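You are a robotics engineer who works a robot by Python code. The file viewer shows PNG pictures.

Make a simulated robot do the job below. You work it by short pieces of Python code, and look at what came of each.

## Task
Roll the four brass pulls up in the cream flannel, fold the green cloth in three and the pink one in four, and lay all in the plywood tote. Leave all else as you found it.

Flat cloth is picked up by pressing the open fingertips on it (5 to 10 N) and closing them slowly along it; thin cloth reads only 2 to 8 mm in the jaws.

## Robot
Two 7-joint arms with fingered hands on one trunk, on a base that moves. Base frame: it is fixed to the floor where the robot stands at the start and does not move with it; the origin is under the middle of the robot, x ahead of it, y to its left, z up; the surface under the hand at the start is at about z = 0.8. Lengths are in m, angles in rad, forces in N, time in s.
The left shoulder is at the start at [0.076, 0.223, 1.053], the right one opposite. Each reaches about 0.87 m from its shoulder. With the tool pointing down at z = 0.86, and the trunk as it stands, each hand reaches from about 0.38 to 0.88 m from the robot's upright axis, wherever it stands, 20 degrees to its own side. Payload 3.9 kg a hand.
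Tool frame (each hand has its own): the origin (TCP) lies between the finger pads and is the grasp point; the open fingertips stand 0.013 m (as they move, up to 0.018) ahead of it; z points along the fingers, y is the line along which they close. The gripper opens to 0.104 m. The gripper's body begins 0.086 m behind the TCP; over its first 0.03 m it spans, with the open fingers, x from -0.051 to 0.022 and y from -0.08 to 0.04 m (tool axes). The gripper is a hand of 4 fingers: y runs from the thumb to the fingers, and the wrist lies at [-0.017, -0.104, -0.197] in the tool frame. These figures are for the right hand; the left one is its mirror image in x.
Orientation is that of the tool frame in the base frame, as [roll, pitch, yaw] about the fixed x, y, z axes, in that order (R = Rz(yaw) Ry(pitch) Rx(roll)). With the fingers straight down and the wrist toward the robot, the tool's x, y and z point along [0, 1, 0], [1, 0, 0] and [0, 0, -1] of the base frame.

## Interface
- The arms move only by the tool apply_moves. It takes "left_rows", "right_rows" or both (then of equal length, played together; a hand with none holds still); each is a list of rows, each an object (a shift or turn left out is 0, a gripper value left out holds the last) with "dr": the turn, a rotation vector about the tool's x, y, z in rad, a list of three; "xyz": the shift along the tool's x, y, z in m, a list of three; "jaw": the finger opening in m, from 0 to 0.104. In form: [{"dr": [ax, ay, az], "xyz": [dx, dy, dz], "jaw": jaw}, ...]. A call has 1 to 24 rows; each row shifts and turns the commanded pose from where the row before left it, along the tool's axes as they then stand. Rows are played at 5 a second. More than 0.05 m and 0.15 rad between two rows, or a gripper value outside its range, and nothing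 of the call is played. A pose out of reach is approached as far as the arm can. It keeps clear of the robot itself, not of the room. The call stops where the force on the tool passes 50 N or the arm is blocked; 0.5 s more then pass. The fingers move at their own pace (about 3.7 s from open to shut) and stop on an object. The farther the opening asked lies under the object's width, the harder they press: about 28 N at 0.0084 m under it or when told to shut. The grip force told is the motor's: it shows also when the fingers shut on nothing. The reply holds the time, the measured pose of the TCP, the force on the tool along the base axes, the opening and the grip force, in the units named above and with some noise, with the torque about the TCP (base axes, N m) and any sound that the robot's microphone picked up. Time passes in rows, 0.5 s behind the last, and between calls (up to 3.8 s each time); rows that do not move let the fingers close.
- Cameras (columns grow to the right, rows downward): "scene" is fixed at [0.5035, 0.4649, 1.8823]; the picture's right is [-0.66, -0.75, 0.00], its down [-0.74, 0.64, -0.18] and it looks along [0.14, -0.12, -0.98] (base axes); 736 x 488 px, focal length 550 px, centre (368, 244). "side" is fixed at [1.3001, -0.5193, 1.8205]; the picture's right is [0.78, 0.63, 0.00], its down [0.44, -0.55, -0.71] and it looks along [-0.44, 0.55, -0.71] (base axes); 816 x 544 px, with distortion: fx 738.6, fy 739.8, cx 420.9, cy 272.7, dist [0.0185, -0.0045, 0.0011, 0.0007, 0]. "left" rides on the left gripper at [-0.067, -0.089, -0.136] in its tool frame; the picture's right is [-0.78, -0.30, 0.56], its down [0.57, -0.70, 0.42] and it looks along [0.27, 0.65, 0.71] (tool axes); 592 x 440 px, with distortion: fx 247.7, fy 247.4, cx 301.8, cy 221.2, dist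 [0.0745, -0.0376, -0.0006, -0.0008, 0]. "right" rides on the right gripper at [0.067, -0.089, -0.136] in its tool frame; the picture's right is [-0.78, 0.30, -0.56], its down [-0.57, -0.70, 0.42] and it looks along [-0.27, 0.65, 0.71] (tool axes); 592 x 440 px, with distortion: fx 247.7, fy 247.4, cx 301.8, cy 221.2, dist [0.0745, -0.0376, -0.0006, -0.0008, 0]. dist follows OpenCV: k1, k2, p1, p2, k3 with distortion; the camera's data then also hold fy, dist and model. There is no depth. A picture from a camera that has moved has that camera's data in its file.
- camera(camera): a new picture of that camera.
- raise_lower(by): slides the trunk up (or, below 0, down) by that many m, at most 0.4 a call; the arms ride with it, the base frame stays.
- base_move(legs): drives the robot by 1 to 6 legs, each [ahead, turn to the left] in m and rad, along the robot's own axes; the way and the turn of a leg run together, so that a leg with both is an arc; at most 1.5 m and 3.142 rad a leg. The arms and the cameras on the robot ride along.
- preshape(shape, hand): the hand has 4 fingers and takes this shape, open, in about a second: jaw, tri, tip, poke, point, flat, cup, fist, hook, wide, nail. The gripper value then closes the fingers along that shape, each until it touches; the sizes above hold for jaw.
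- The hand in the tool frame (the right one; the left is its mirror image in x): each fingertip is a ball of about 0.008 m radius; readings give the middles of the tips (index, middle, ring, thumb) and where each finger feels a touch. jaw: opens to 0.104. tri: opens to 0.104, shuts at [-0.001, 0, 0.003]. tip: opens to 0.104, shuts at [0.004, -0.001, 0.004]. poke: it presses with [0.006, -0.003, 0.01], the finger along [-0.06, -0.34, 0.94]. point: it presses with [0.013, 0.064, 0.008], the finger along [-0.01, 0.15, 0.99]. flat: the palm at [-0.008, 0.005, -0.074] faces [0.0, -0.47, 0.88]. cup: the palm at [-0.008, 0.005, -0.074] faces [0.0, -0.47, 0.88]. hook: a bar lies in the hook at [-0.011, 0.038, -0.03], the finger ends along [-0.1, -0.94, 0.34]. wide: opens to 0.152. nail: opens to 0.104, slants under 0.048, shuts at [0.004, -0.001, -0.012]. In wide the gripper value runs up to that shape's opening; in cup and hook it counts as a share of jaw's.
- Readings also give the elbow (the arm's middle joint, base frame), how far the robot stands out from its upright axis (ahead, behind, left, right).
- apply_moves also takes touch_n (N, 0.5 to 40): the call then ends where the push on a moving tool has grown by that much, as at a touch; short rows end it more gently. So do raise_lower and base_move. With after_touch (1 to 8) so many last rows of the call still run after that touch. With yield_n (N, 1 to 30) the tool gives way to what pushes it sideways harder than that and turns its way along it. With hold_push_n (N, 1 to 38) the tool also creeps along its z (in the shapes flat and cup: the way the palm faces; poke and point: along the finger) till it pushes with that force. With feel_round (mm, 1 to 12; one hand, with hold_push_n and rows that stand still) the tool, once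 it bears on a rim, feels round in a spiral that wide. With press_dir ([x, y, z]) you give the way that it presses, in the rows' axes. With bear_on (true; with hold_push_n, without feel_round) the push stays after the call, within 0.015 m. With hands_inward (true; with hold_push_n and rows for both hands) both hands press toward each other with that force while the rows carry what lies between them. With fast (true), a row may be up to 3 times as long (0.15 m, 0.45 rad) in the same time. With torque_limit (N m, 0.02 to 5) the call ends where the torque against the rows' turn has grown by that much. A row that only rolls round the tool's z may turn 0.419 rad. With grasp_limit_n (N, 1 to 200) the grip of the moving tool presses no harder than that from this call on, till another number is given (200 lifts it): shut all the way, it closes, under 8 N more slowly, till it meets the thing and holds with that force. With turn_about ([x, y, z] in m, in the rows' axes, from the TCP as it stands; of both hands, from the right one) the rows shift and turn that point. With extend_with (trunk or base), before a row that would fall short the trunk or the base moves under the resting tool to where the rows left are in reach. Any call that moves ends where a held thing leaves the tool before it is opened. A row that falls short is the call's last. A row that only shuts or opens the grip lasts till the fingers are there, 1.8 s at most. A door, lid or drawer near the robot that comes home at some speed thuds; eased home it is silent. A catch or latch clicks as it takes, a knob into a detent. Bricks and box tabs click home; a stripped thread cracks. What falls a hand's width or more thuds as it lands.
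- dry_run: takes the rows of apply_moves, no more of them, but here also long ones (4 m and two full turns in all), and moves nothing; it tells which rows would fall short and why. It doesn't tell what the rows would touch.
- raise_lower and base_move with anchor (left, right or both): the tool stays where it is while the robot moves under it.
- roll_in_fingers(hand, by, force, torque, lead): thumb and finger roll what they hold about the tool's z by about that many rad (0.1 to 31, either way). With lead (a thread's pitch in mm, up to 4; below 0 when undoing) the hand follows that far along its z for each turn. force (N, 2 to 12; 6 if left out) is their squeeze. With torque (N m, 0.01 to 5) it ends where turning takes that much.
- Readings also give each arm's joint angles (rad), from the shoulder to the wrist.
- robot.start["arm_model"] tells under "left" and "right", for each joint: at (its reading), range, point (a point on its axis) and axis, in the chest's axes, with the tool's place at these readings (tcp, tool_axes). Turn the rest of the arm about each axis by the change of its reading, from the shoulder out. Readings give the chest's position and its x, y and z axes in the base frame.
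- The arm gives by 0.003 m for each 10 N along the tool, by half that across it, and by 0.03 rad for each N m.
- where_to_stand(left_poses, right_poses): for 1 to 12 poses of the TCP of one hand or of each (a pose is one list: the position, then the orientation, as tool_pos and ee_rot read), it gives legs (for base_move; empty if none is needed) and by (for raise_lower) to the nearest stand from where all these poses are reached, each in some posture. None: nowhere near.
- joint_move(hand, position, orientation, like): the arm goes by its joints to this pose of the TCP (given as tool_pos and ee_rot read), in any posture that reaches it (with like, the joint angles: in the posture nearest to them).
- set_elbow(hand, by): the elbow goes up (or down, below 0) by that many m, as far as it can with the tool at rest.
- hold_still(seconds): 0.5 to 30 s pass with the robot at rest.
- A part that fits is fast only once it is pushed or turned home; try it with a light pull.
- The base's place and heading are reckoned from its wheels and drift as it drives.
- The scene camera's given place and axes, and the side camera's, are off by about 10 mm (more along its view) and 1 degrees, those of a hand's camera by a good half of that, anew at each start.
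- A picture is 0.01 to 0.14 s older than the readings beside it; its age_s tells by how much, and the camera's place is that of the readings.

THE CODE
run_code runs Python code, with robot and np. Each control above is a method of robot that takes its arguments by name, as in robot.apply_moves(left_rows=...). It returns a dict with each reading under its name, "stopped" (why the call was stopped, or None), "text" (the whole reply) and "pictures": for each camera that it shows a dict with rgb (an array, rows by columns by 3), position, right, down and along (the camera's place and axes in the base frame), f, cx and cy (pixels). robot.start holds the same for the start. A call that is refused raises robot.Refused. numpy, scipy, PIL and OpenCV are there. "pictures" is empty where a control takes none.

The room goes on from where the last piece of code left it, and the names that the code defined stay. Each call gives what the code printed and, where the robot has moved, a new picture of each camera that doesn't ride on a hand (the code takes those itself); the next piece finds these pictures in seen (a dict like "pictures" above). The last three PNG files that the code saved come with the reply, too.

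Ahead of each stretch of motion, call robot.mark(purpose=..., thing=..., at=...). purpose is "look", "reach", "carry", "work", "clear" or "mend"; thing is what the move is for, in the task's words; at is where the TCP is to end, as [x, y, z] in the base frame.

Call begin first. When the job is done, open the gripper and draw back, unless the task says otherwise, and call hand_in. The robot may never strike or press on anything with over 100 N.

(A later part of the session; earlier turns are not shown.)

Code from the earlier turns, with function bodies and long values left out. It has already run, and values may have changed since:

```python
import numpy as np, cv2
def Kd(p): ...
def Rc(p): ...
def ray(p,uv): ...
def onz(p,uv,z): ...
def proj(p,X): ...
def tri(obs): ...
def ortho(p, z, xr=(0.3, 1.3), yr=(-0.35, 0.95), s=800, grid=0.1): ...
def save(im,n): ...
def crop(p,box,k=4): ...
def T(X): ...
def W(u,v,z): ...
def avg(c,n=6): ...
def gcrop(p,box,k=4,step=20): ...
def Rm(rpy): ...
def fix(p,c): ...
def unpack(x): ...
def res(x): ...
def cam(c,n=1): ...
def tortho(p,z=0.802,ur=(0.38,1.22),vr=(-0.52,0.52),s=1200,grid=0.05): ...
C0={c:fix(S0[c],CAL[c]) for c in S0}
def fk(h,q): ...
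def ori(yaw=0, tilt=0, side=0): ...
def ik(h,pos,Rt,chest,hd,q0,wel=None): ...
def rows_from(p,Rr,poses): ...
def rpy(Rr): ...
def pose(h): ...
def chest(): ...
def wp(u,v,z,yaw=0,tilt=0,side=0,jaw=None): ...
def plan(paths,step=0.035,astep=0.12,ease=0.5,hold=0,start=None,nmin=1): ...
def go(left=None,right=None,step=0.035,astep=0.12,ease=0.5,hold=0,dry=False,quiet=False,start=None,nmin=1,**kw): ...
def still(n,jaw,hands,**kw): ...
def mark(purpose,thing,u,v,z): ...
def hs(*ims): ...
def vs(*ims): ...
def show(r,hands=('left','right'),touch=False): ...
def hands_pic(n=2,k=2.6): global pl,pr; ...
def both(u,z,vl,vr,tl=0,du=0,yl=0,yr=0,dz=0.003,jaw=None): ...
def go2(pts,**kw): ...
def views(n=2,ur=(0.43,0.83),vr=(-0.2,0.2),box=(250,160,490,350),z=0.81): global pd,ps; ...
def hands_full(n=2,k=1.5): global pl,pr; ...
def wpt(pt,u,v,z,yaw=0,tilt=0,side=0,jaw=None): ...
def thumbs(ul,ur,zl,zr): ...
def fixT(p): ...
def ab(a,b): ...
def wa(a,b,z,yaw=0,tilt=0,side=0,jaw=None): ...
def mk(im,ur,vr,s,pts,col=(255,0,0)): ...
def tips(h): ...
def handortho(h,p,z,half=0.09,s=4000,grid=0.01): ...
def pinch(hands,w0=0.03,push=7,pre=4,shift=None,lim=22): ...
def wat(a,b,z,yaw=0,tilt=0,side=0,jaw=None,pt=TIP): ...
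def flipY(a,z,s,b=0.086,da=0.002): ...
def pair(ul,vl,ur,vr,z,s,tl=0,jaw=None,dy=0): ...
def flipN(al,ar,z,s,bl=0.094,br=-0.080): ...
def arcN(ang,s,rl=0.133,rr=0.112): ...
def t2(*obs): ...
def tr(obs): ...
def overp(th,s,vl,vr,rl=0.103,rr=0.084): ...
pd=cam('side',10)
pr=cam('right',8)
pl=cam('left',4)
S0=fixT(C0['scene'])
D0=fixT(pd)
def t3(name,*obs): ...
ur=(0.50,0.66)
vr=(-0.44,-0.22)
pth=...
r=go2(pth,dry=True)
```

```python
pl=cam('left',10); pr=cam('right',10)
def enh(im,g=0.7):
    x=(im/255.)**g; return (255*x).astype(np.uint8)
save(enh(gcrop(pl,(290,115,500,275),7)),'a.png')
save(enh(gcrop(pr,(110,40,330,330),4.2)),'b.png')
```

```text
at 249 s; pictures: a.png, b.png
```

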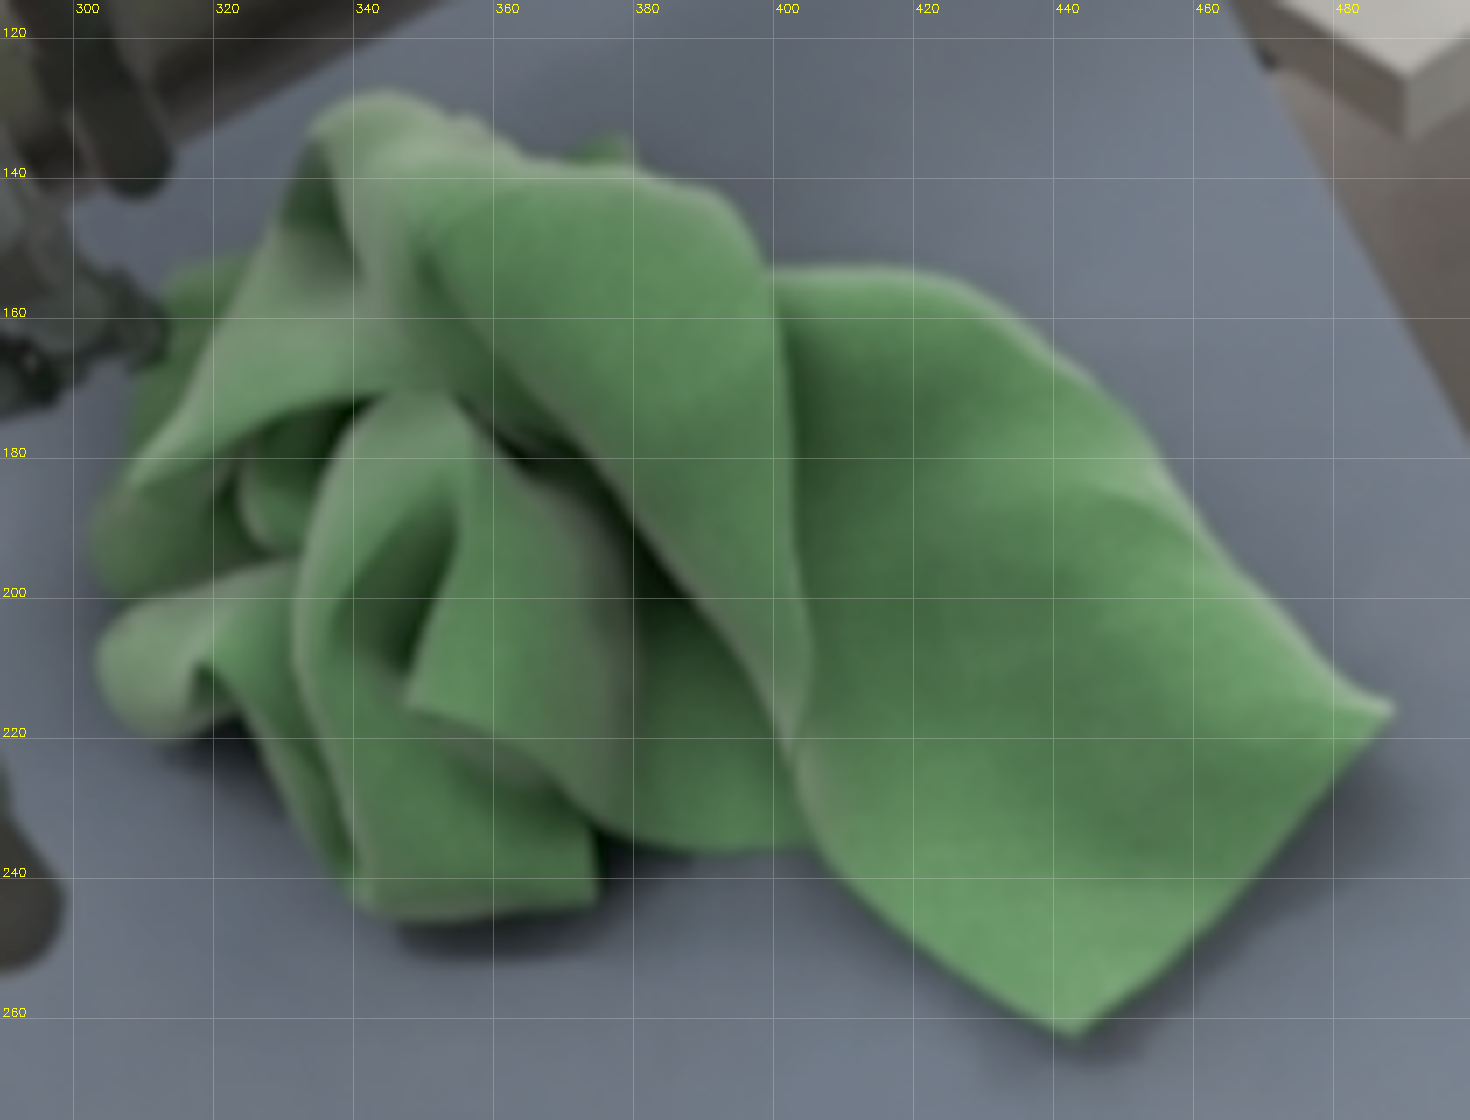

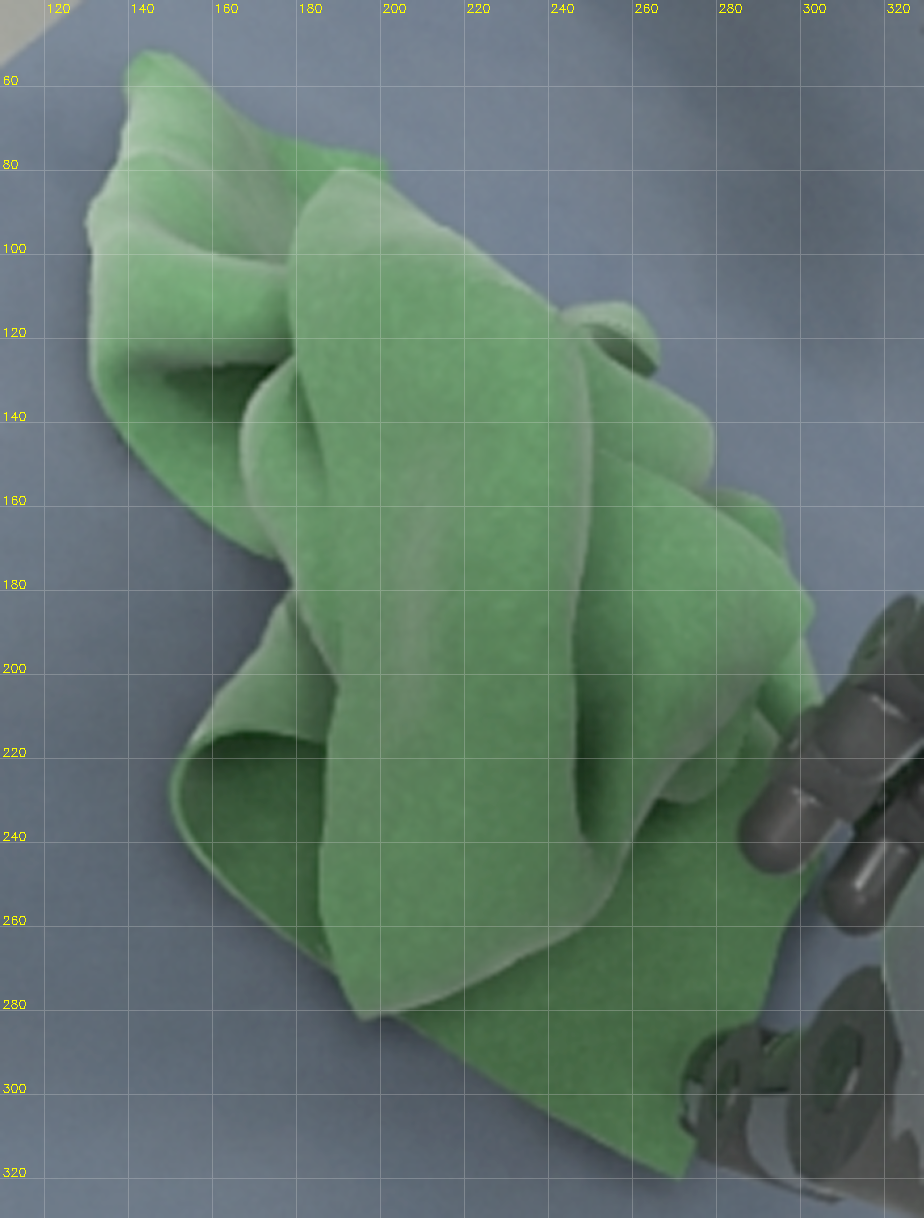

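```python
mark('reach','green cloth: corner',0.621,-0.397,0.817)
go(right=wp(0.621,-0.397,0.818,77,1.5,0),step=0.012,quiet=True)
pinch(['right'],w0=0.029,push=7,shift={'right':0.005})
pr=cam('right',4); pl=cam('left',3); save(hs(crop(pr,(112,140,422,400),2.8),crop(pl,(230,90,420,250),4.55)),'a.png'); print(tips('right'))
```

```text
t=253.0 stop=
  right T [ 0.6223 -0.3921  0.8159] F [-1.9 -0.6 11.1] w 0.0 gf 0.1 elb [ 0.26 -0.51  1.04] touch None
[[ 0.6176 -0.384   0.8122]
 [ 0.6343 -0.3905  0.8117]
 [ 0.6492 -0.4068  0.8701]
 [ 0.6198 -0.3966  0.8128]]
at 253 s; pictures: scene, side, a.png
```

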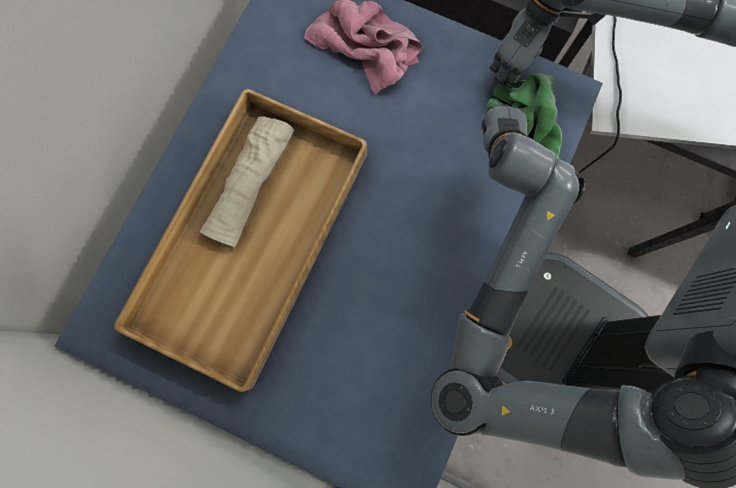

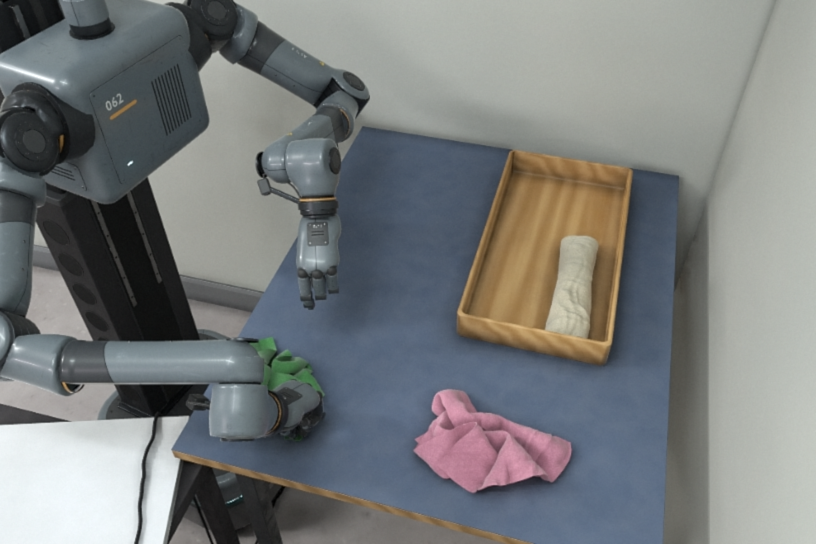

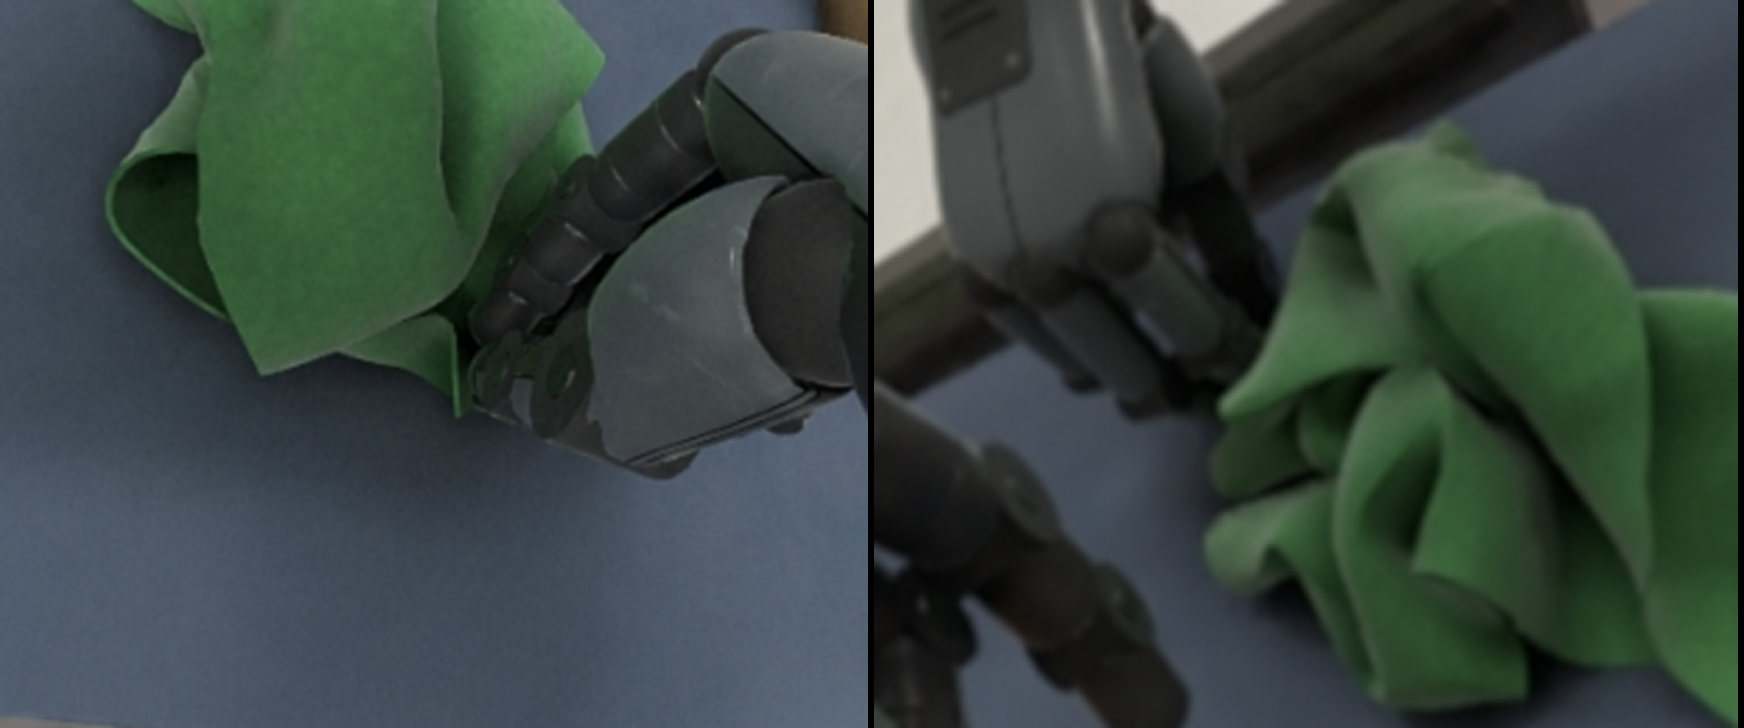

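```python
mark('work','green cloth: lift the corner',0.623,-0.393,0.84)
go(right=wp(0.623,-0.393,0.84,77,1.5,0),step=0.012)
pr=cam('right',6); pl=cam('left',4); pd=cam('side',4); save(hs(enh(crop(pr,(190,180,390,380),4.2)),enh(crop(pl,(250,100,390,230),6.46))),'a.png'); print(tips('right')); save(crop(pd,(230,370,350,470),8),'b.png')
```

```text
t=254.1 stop=
  right T [ 0.6227 -0.3925  0.8341] F [-0.7  0.4 -0.1] w 0.0 gf 20.0 elb [ 0.26 -0.52  1.05] touch None
[[ 0.6172 -0.3852  0.829 ]
 [ 0.6326 -0.3955  0.8307]
 [ 0.6501 -0.4084  0.8946]
 [ 0.6227 -0.3954  0.8312]]
at 255 s; pictures: scene, side, a.png, b.png
```

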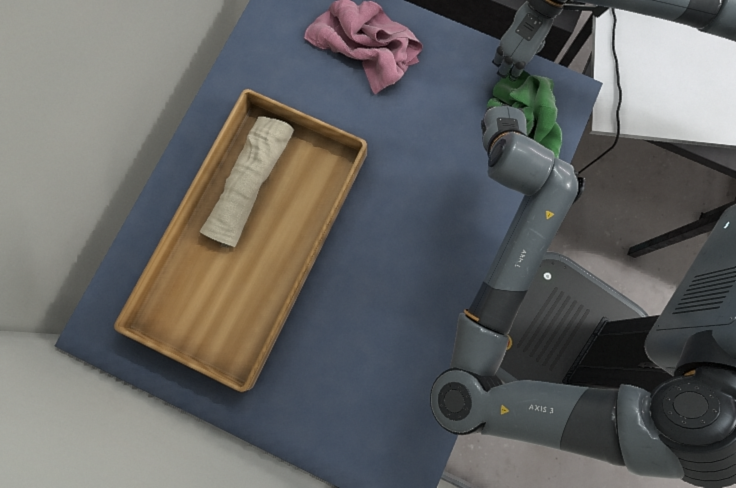

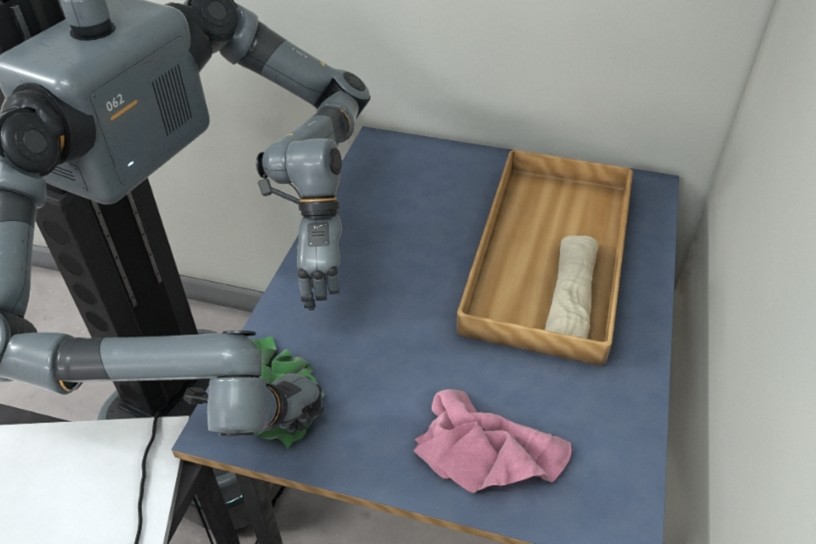

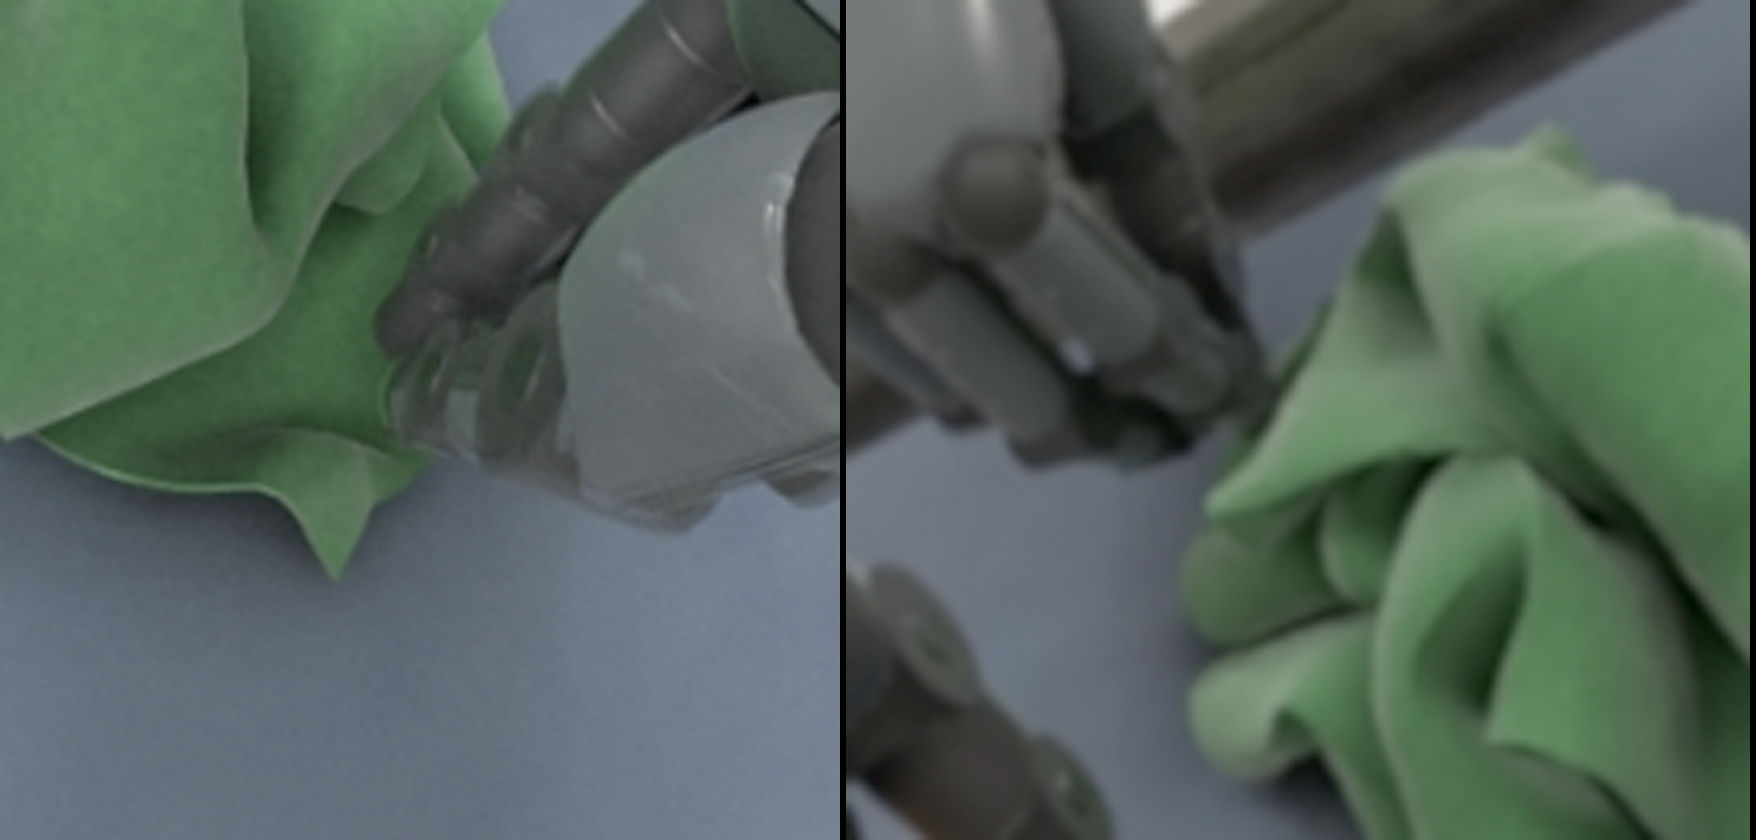

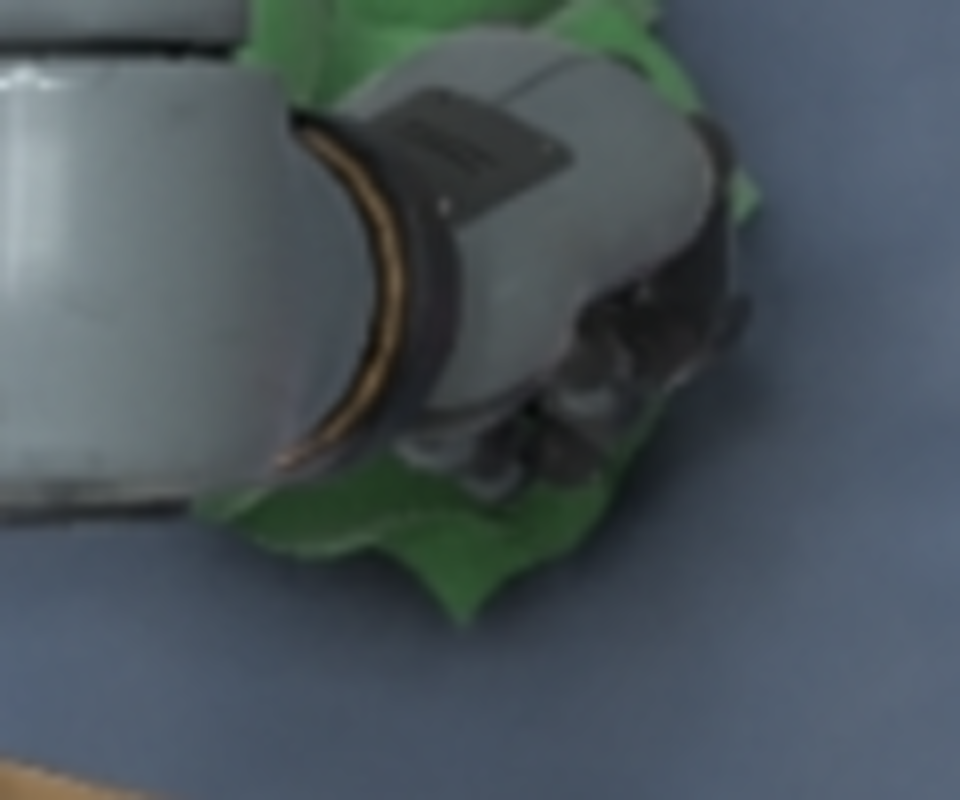

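```python
ur=(0.56,0.67);vr=(-0.45,-0.34)
save(hs(enh(mk(tortho(pr,0.804,ur,vr,7000,0.01),ur,vr,7000,tips('right')[[0,1,3],:2])),enh(tortho(fixT(pd),0.804,ur,vr,7000,0.01))),'a.png')
t3('tip',(pr,(190+336/4.2,180+578/4.2)),(fixT(pd),(230+463/8,370+625/8)))
t3('ridge at edge',(pr,(190+275/4.2,180+490/4.2)),(fixT(pd),(230+375/8,370+547/8)))
t3('flap tip',(pr,(190+5/4.2,180+437/4.2)),(S0,(537,76)))
```

```text
tip [ 0.6227 -0.4221  0.8038] [0.0007 0.0007]
ridge at edge [ 0.6036 -0.4166  0.8161] [0.0015 0.0015]
flap tip [ 0.5694 -0.4172  0.8093] [0.0037 0.0037]
at 255 s; pictures: a.png
```

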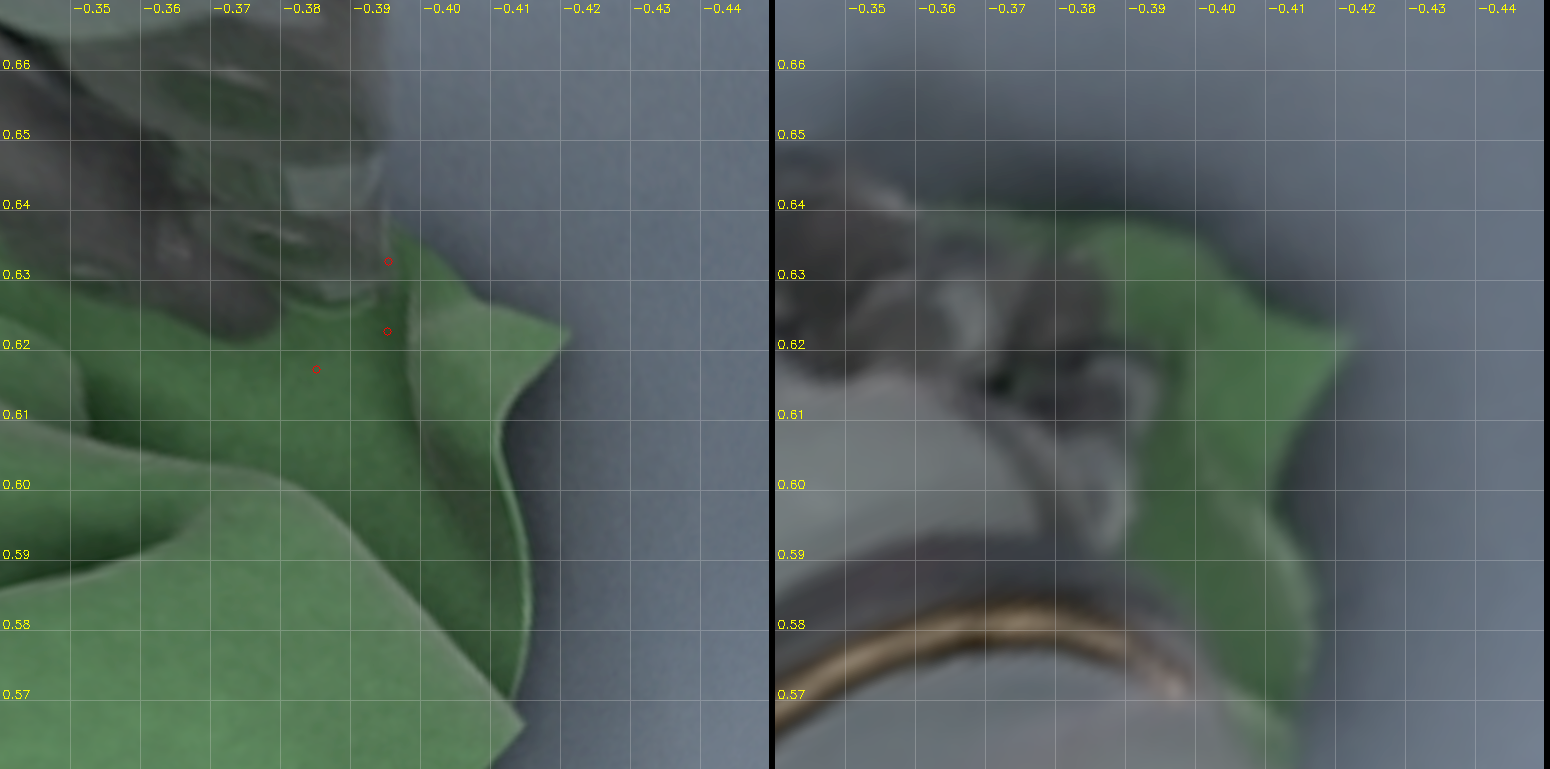

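```python
mark('mend','green cloth: corner',0.615,-0.404,0.817)
go(right=[wp(0.616,-0.403,0.838,80,4,0,0.032)],step=0.012,nmin=4,quiet=True)
go(right=[wp(0.615,-0.404,0.8185,80,4,0,0.032)],step=0.01,quiet=True)
print(tips('right')); pr=cam('right',4); a=enh(crop(pr,(190,200,390,400),4.2))
pinch(['right'],w0=0.032,push=6)
pr=cam('right',4); save(hs(a,enh(crop(pr,(190,200,390,400),4.2))),'a.png'); print(tips('right'))
```

```text
[[ 0.6093 -0.3803  0.8167]
 [ 0.6284 -0.3818  0.8171]
 [ 0.6427 -0.4202  0.8719]
 [ 0.6105 -0.4286  0.8136]]
t=261.6 stop=
  right T [ 0.6149 -0.4039  0.8157] F [-0.4  0.1  5.6] w 0.0 gf 21.7 elb [ 0.26 -0.51  1.04] touch ---x
[[ 0.6092 -0.3979  0.8111]
 [ 0.6263 -0.405   0.8131]
 [ 0.6418 -0.4195  0.8749]
 [ 0.6137 -0.4107  0.8123]]
at 262 s; pictures: scene, side, a.png
```

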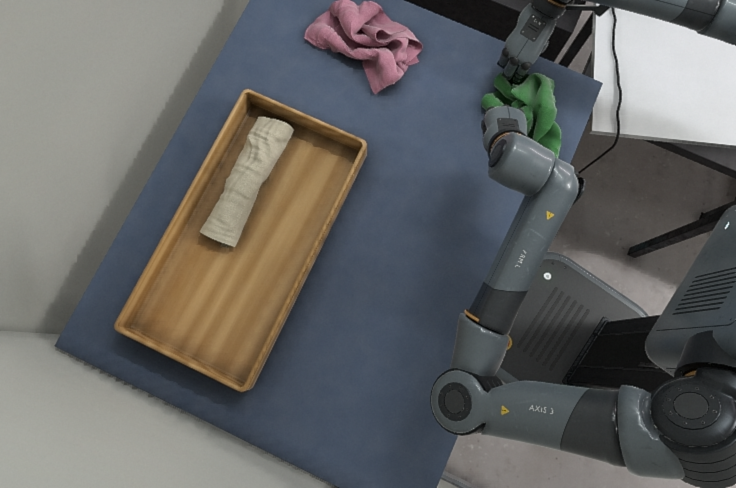

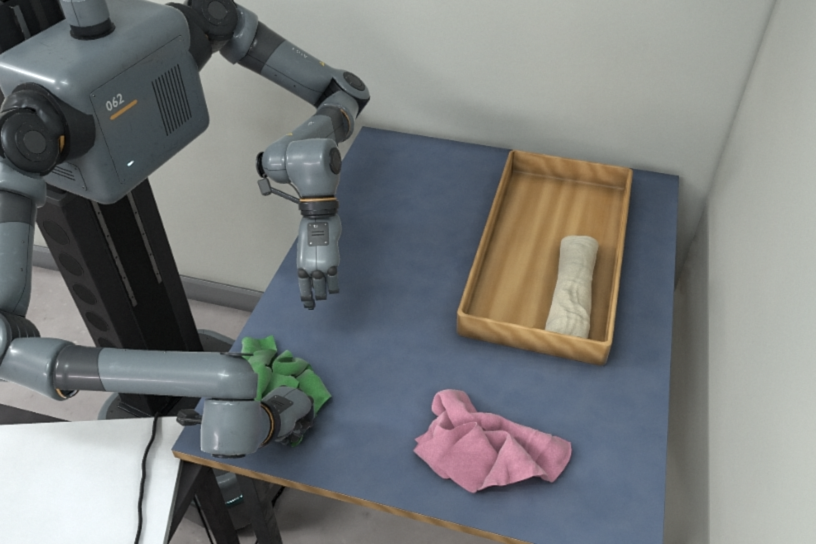

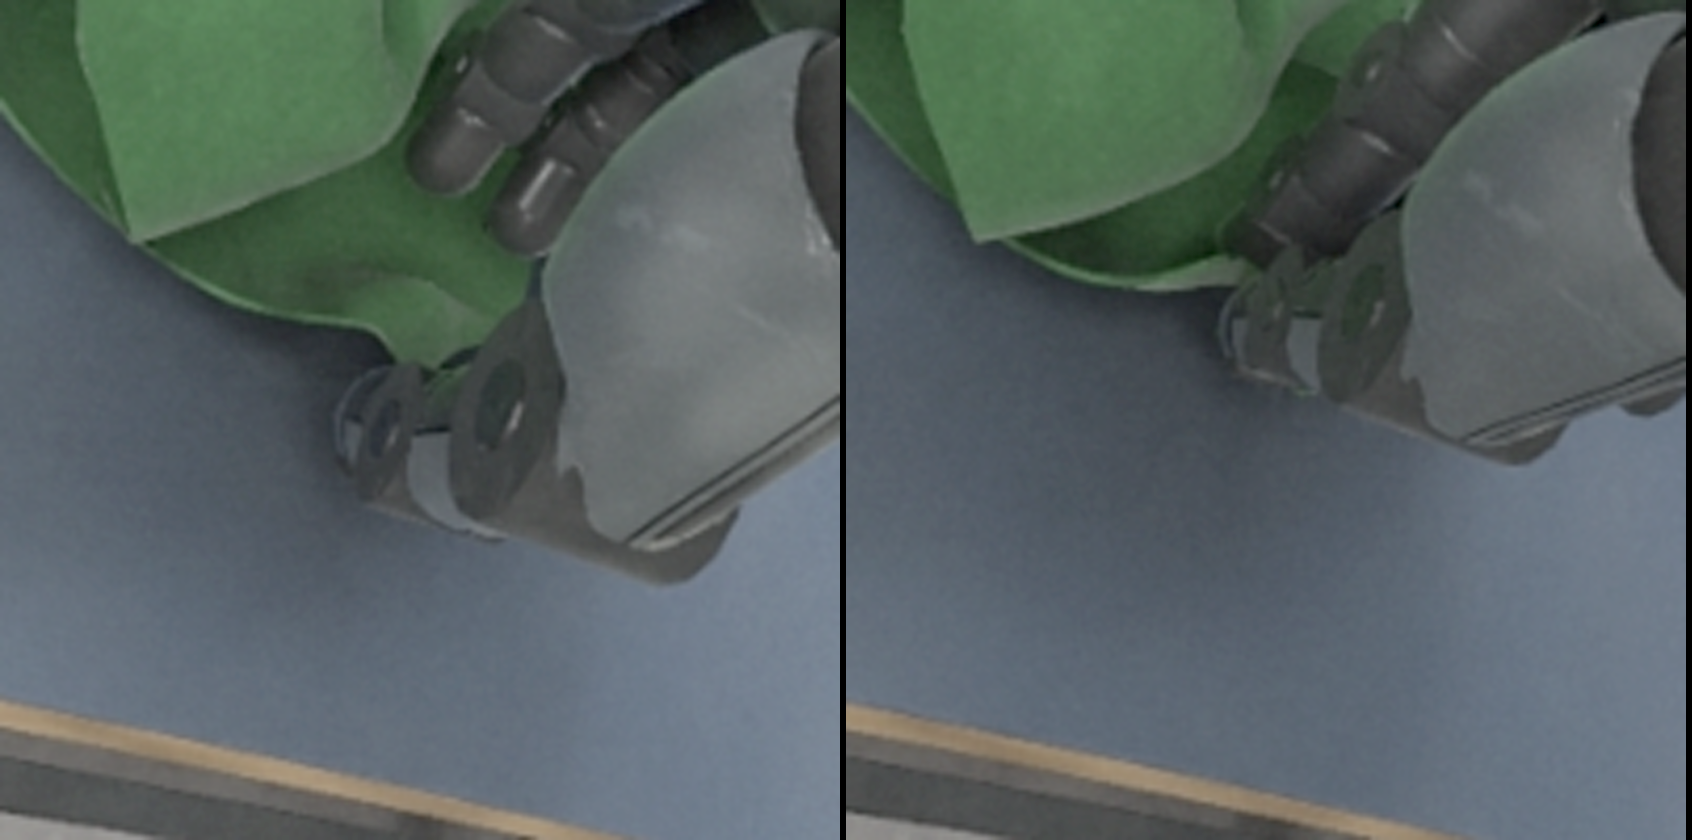

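```python
mark('work','green cloth: lift by the corner',0.61,-0.34,0.99)
pth=[(wp(0.59,-0.15,0.93,-60,0,-5),wp(0.614,-0.403,0.85,80,4,0)),(wp(0.60,-0.07,0.96,-45,0,-20),wp(0.612,-0.38,0.92,80,8,0)),(wp(0.60,0.0,0.98,-30,0,-35),wp(0.61,-0.34,0.99,80,14,0))]
go2(pth,step=0.03)
save(hands_full(3,1.5),'a.png')
```

```text
t=264.0 stop=
  left T [ 0.6015 -0.      0.9791] F [ 2.  -0.9 -0.2] w 0.0311 gf 0.1 elb [0.32 0.39 1.03] touch None
  right T [ 0.6107 -0.3408  0.9865] F [ 0.   0.3 -0.2] w 0.0 gf 22.6 elb [ 0.26 -0.53  1.08] touch None
at 265 s; pictures: scene, side, a.png
```

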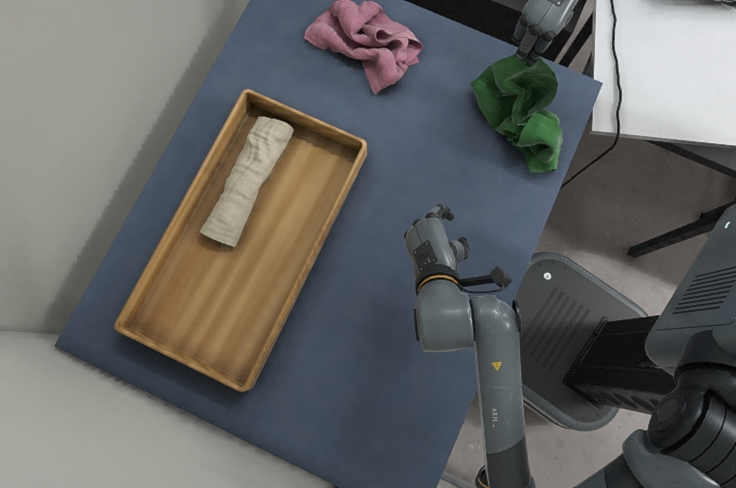

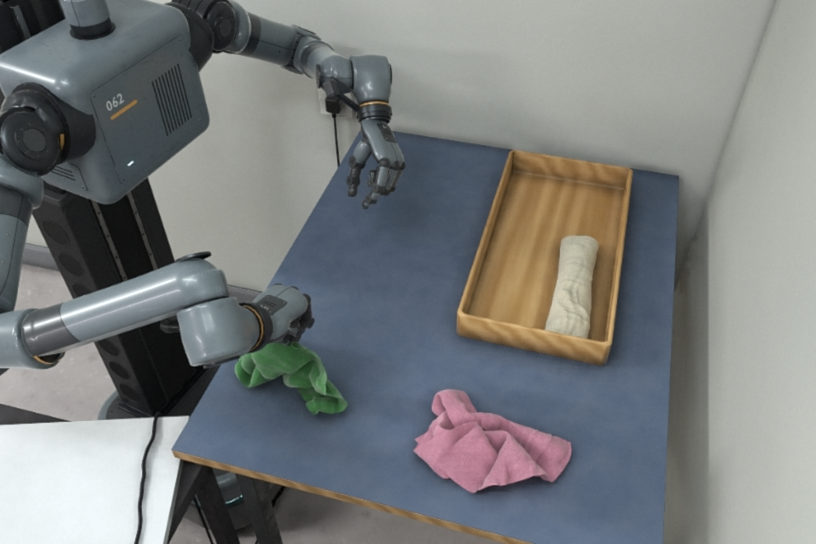

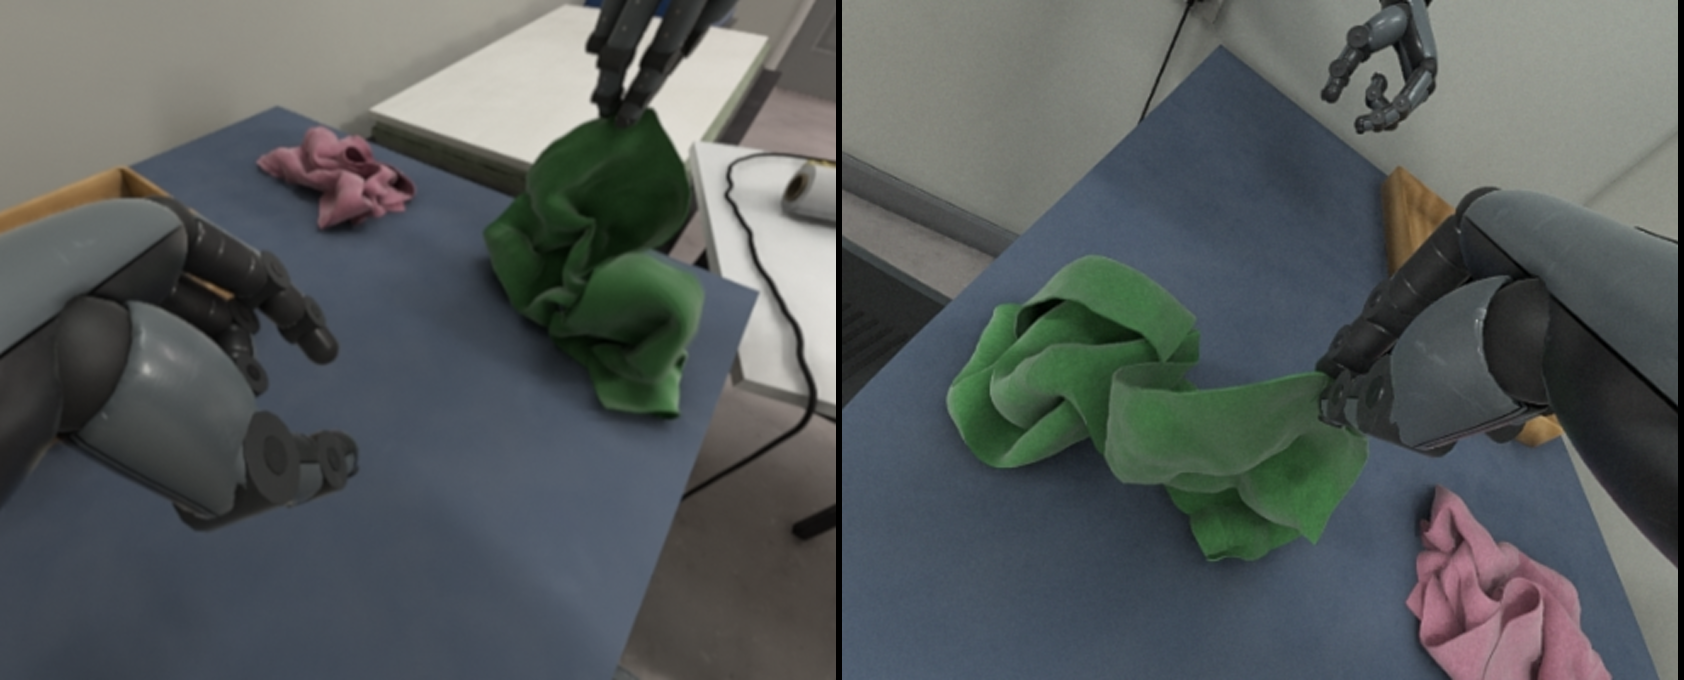

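```python
pth=[wp(0.60,-0.30,1.12,75,28,0),wp(0.60,-0.24,1.26,70,42,0)]
r=go(right=pth,dry=True)
if 'every row is in reach' in r['text']:
    mark('work','green cloth: lift by the corner',0.60,-0.24,1.26)
    go(right=pth,step=0.035)
    pl=cam('left',4); pr=cam('right',3); pd=cam('side',4); ps=cam('scene',4)
    save(hs(crop(pl,(250,0,592,330),2.4),crop(pd,(170,130,400,430),2.64)),'a.png'); save(hs(pr['rgb'],crop(ps,(420,0,640,220),2)),'b.png')
```

```text
DRY 10 rows: every row is in reach
right fingertips at the last pose, as now bent (base frame): [[0.639, 0.018, 1.261], [0.657, 0.014, 1.259], [0.679, -0.034, 1.305], [0.647, 0.008, 1.254]]
t=267.2 stop=
  right T [ 0.6005 -0.2394  1.2604] F [ 1.4  0.8 -0.3] w 0.0 gf 21.7 elb [ 0.29 -0.54  1.11] touch None
at 269 s; pictures: scene, side, a.png, b.png
```

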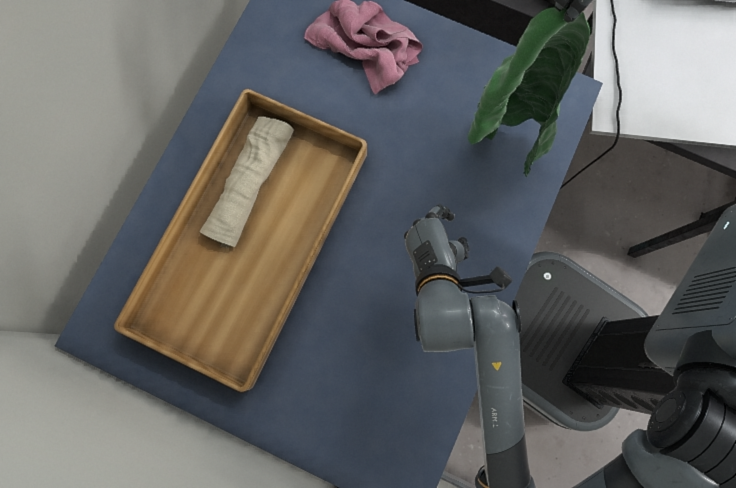

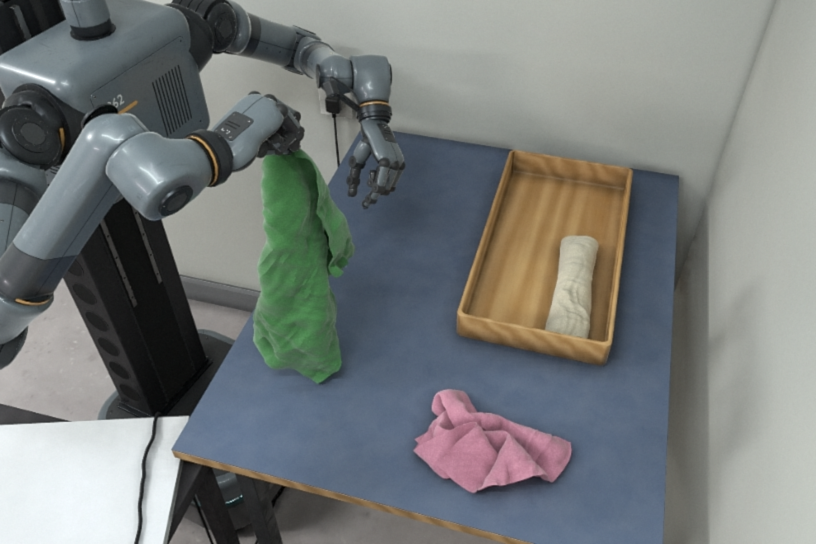

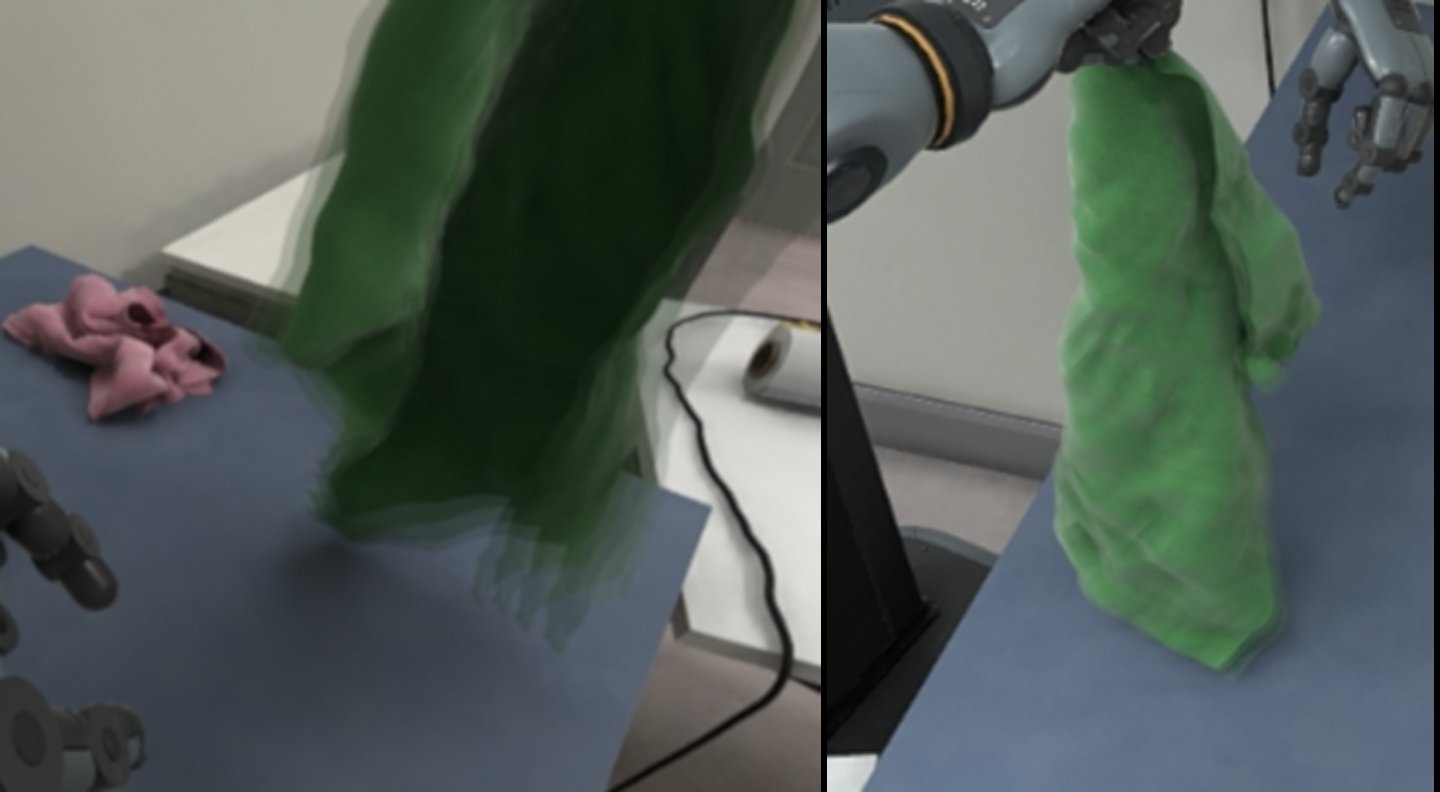

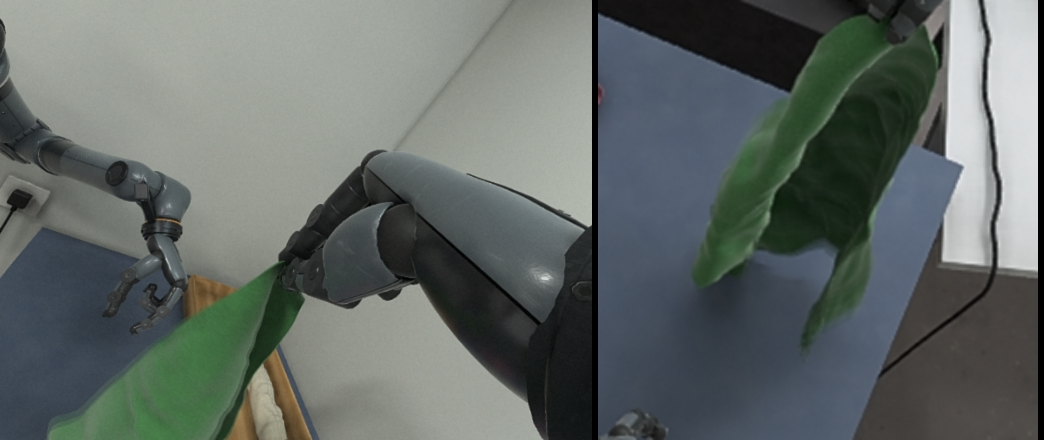

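```python
pl=cam('left',4); pr=cam('right',3); pd=cam('side',4); ps=cam('scene',4)
save(hs(enh(gcrop(pl,(340,0,592,300),3)),gcrop(pd,(230,130,380,400),3.33)),'a.png'); save(enh(gcrop(ps,(450,0,610,200),5)),'b.png')
```

```text
at 271 s; pictures: a.png, b.png
```

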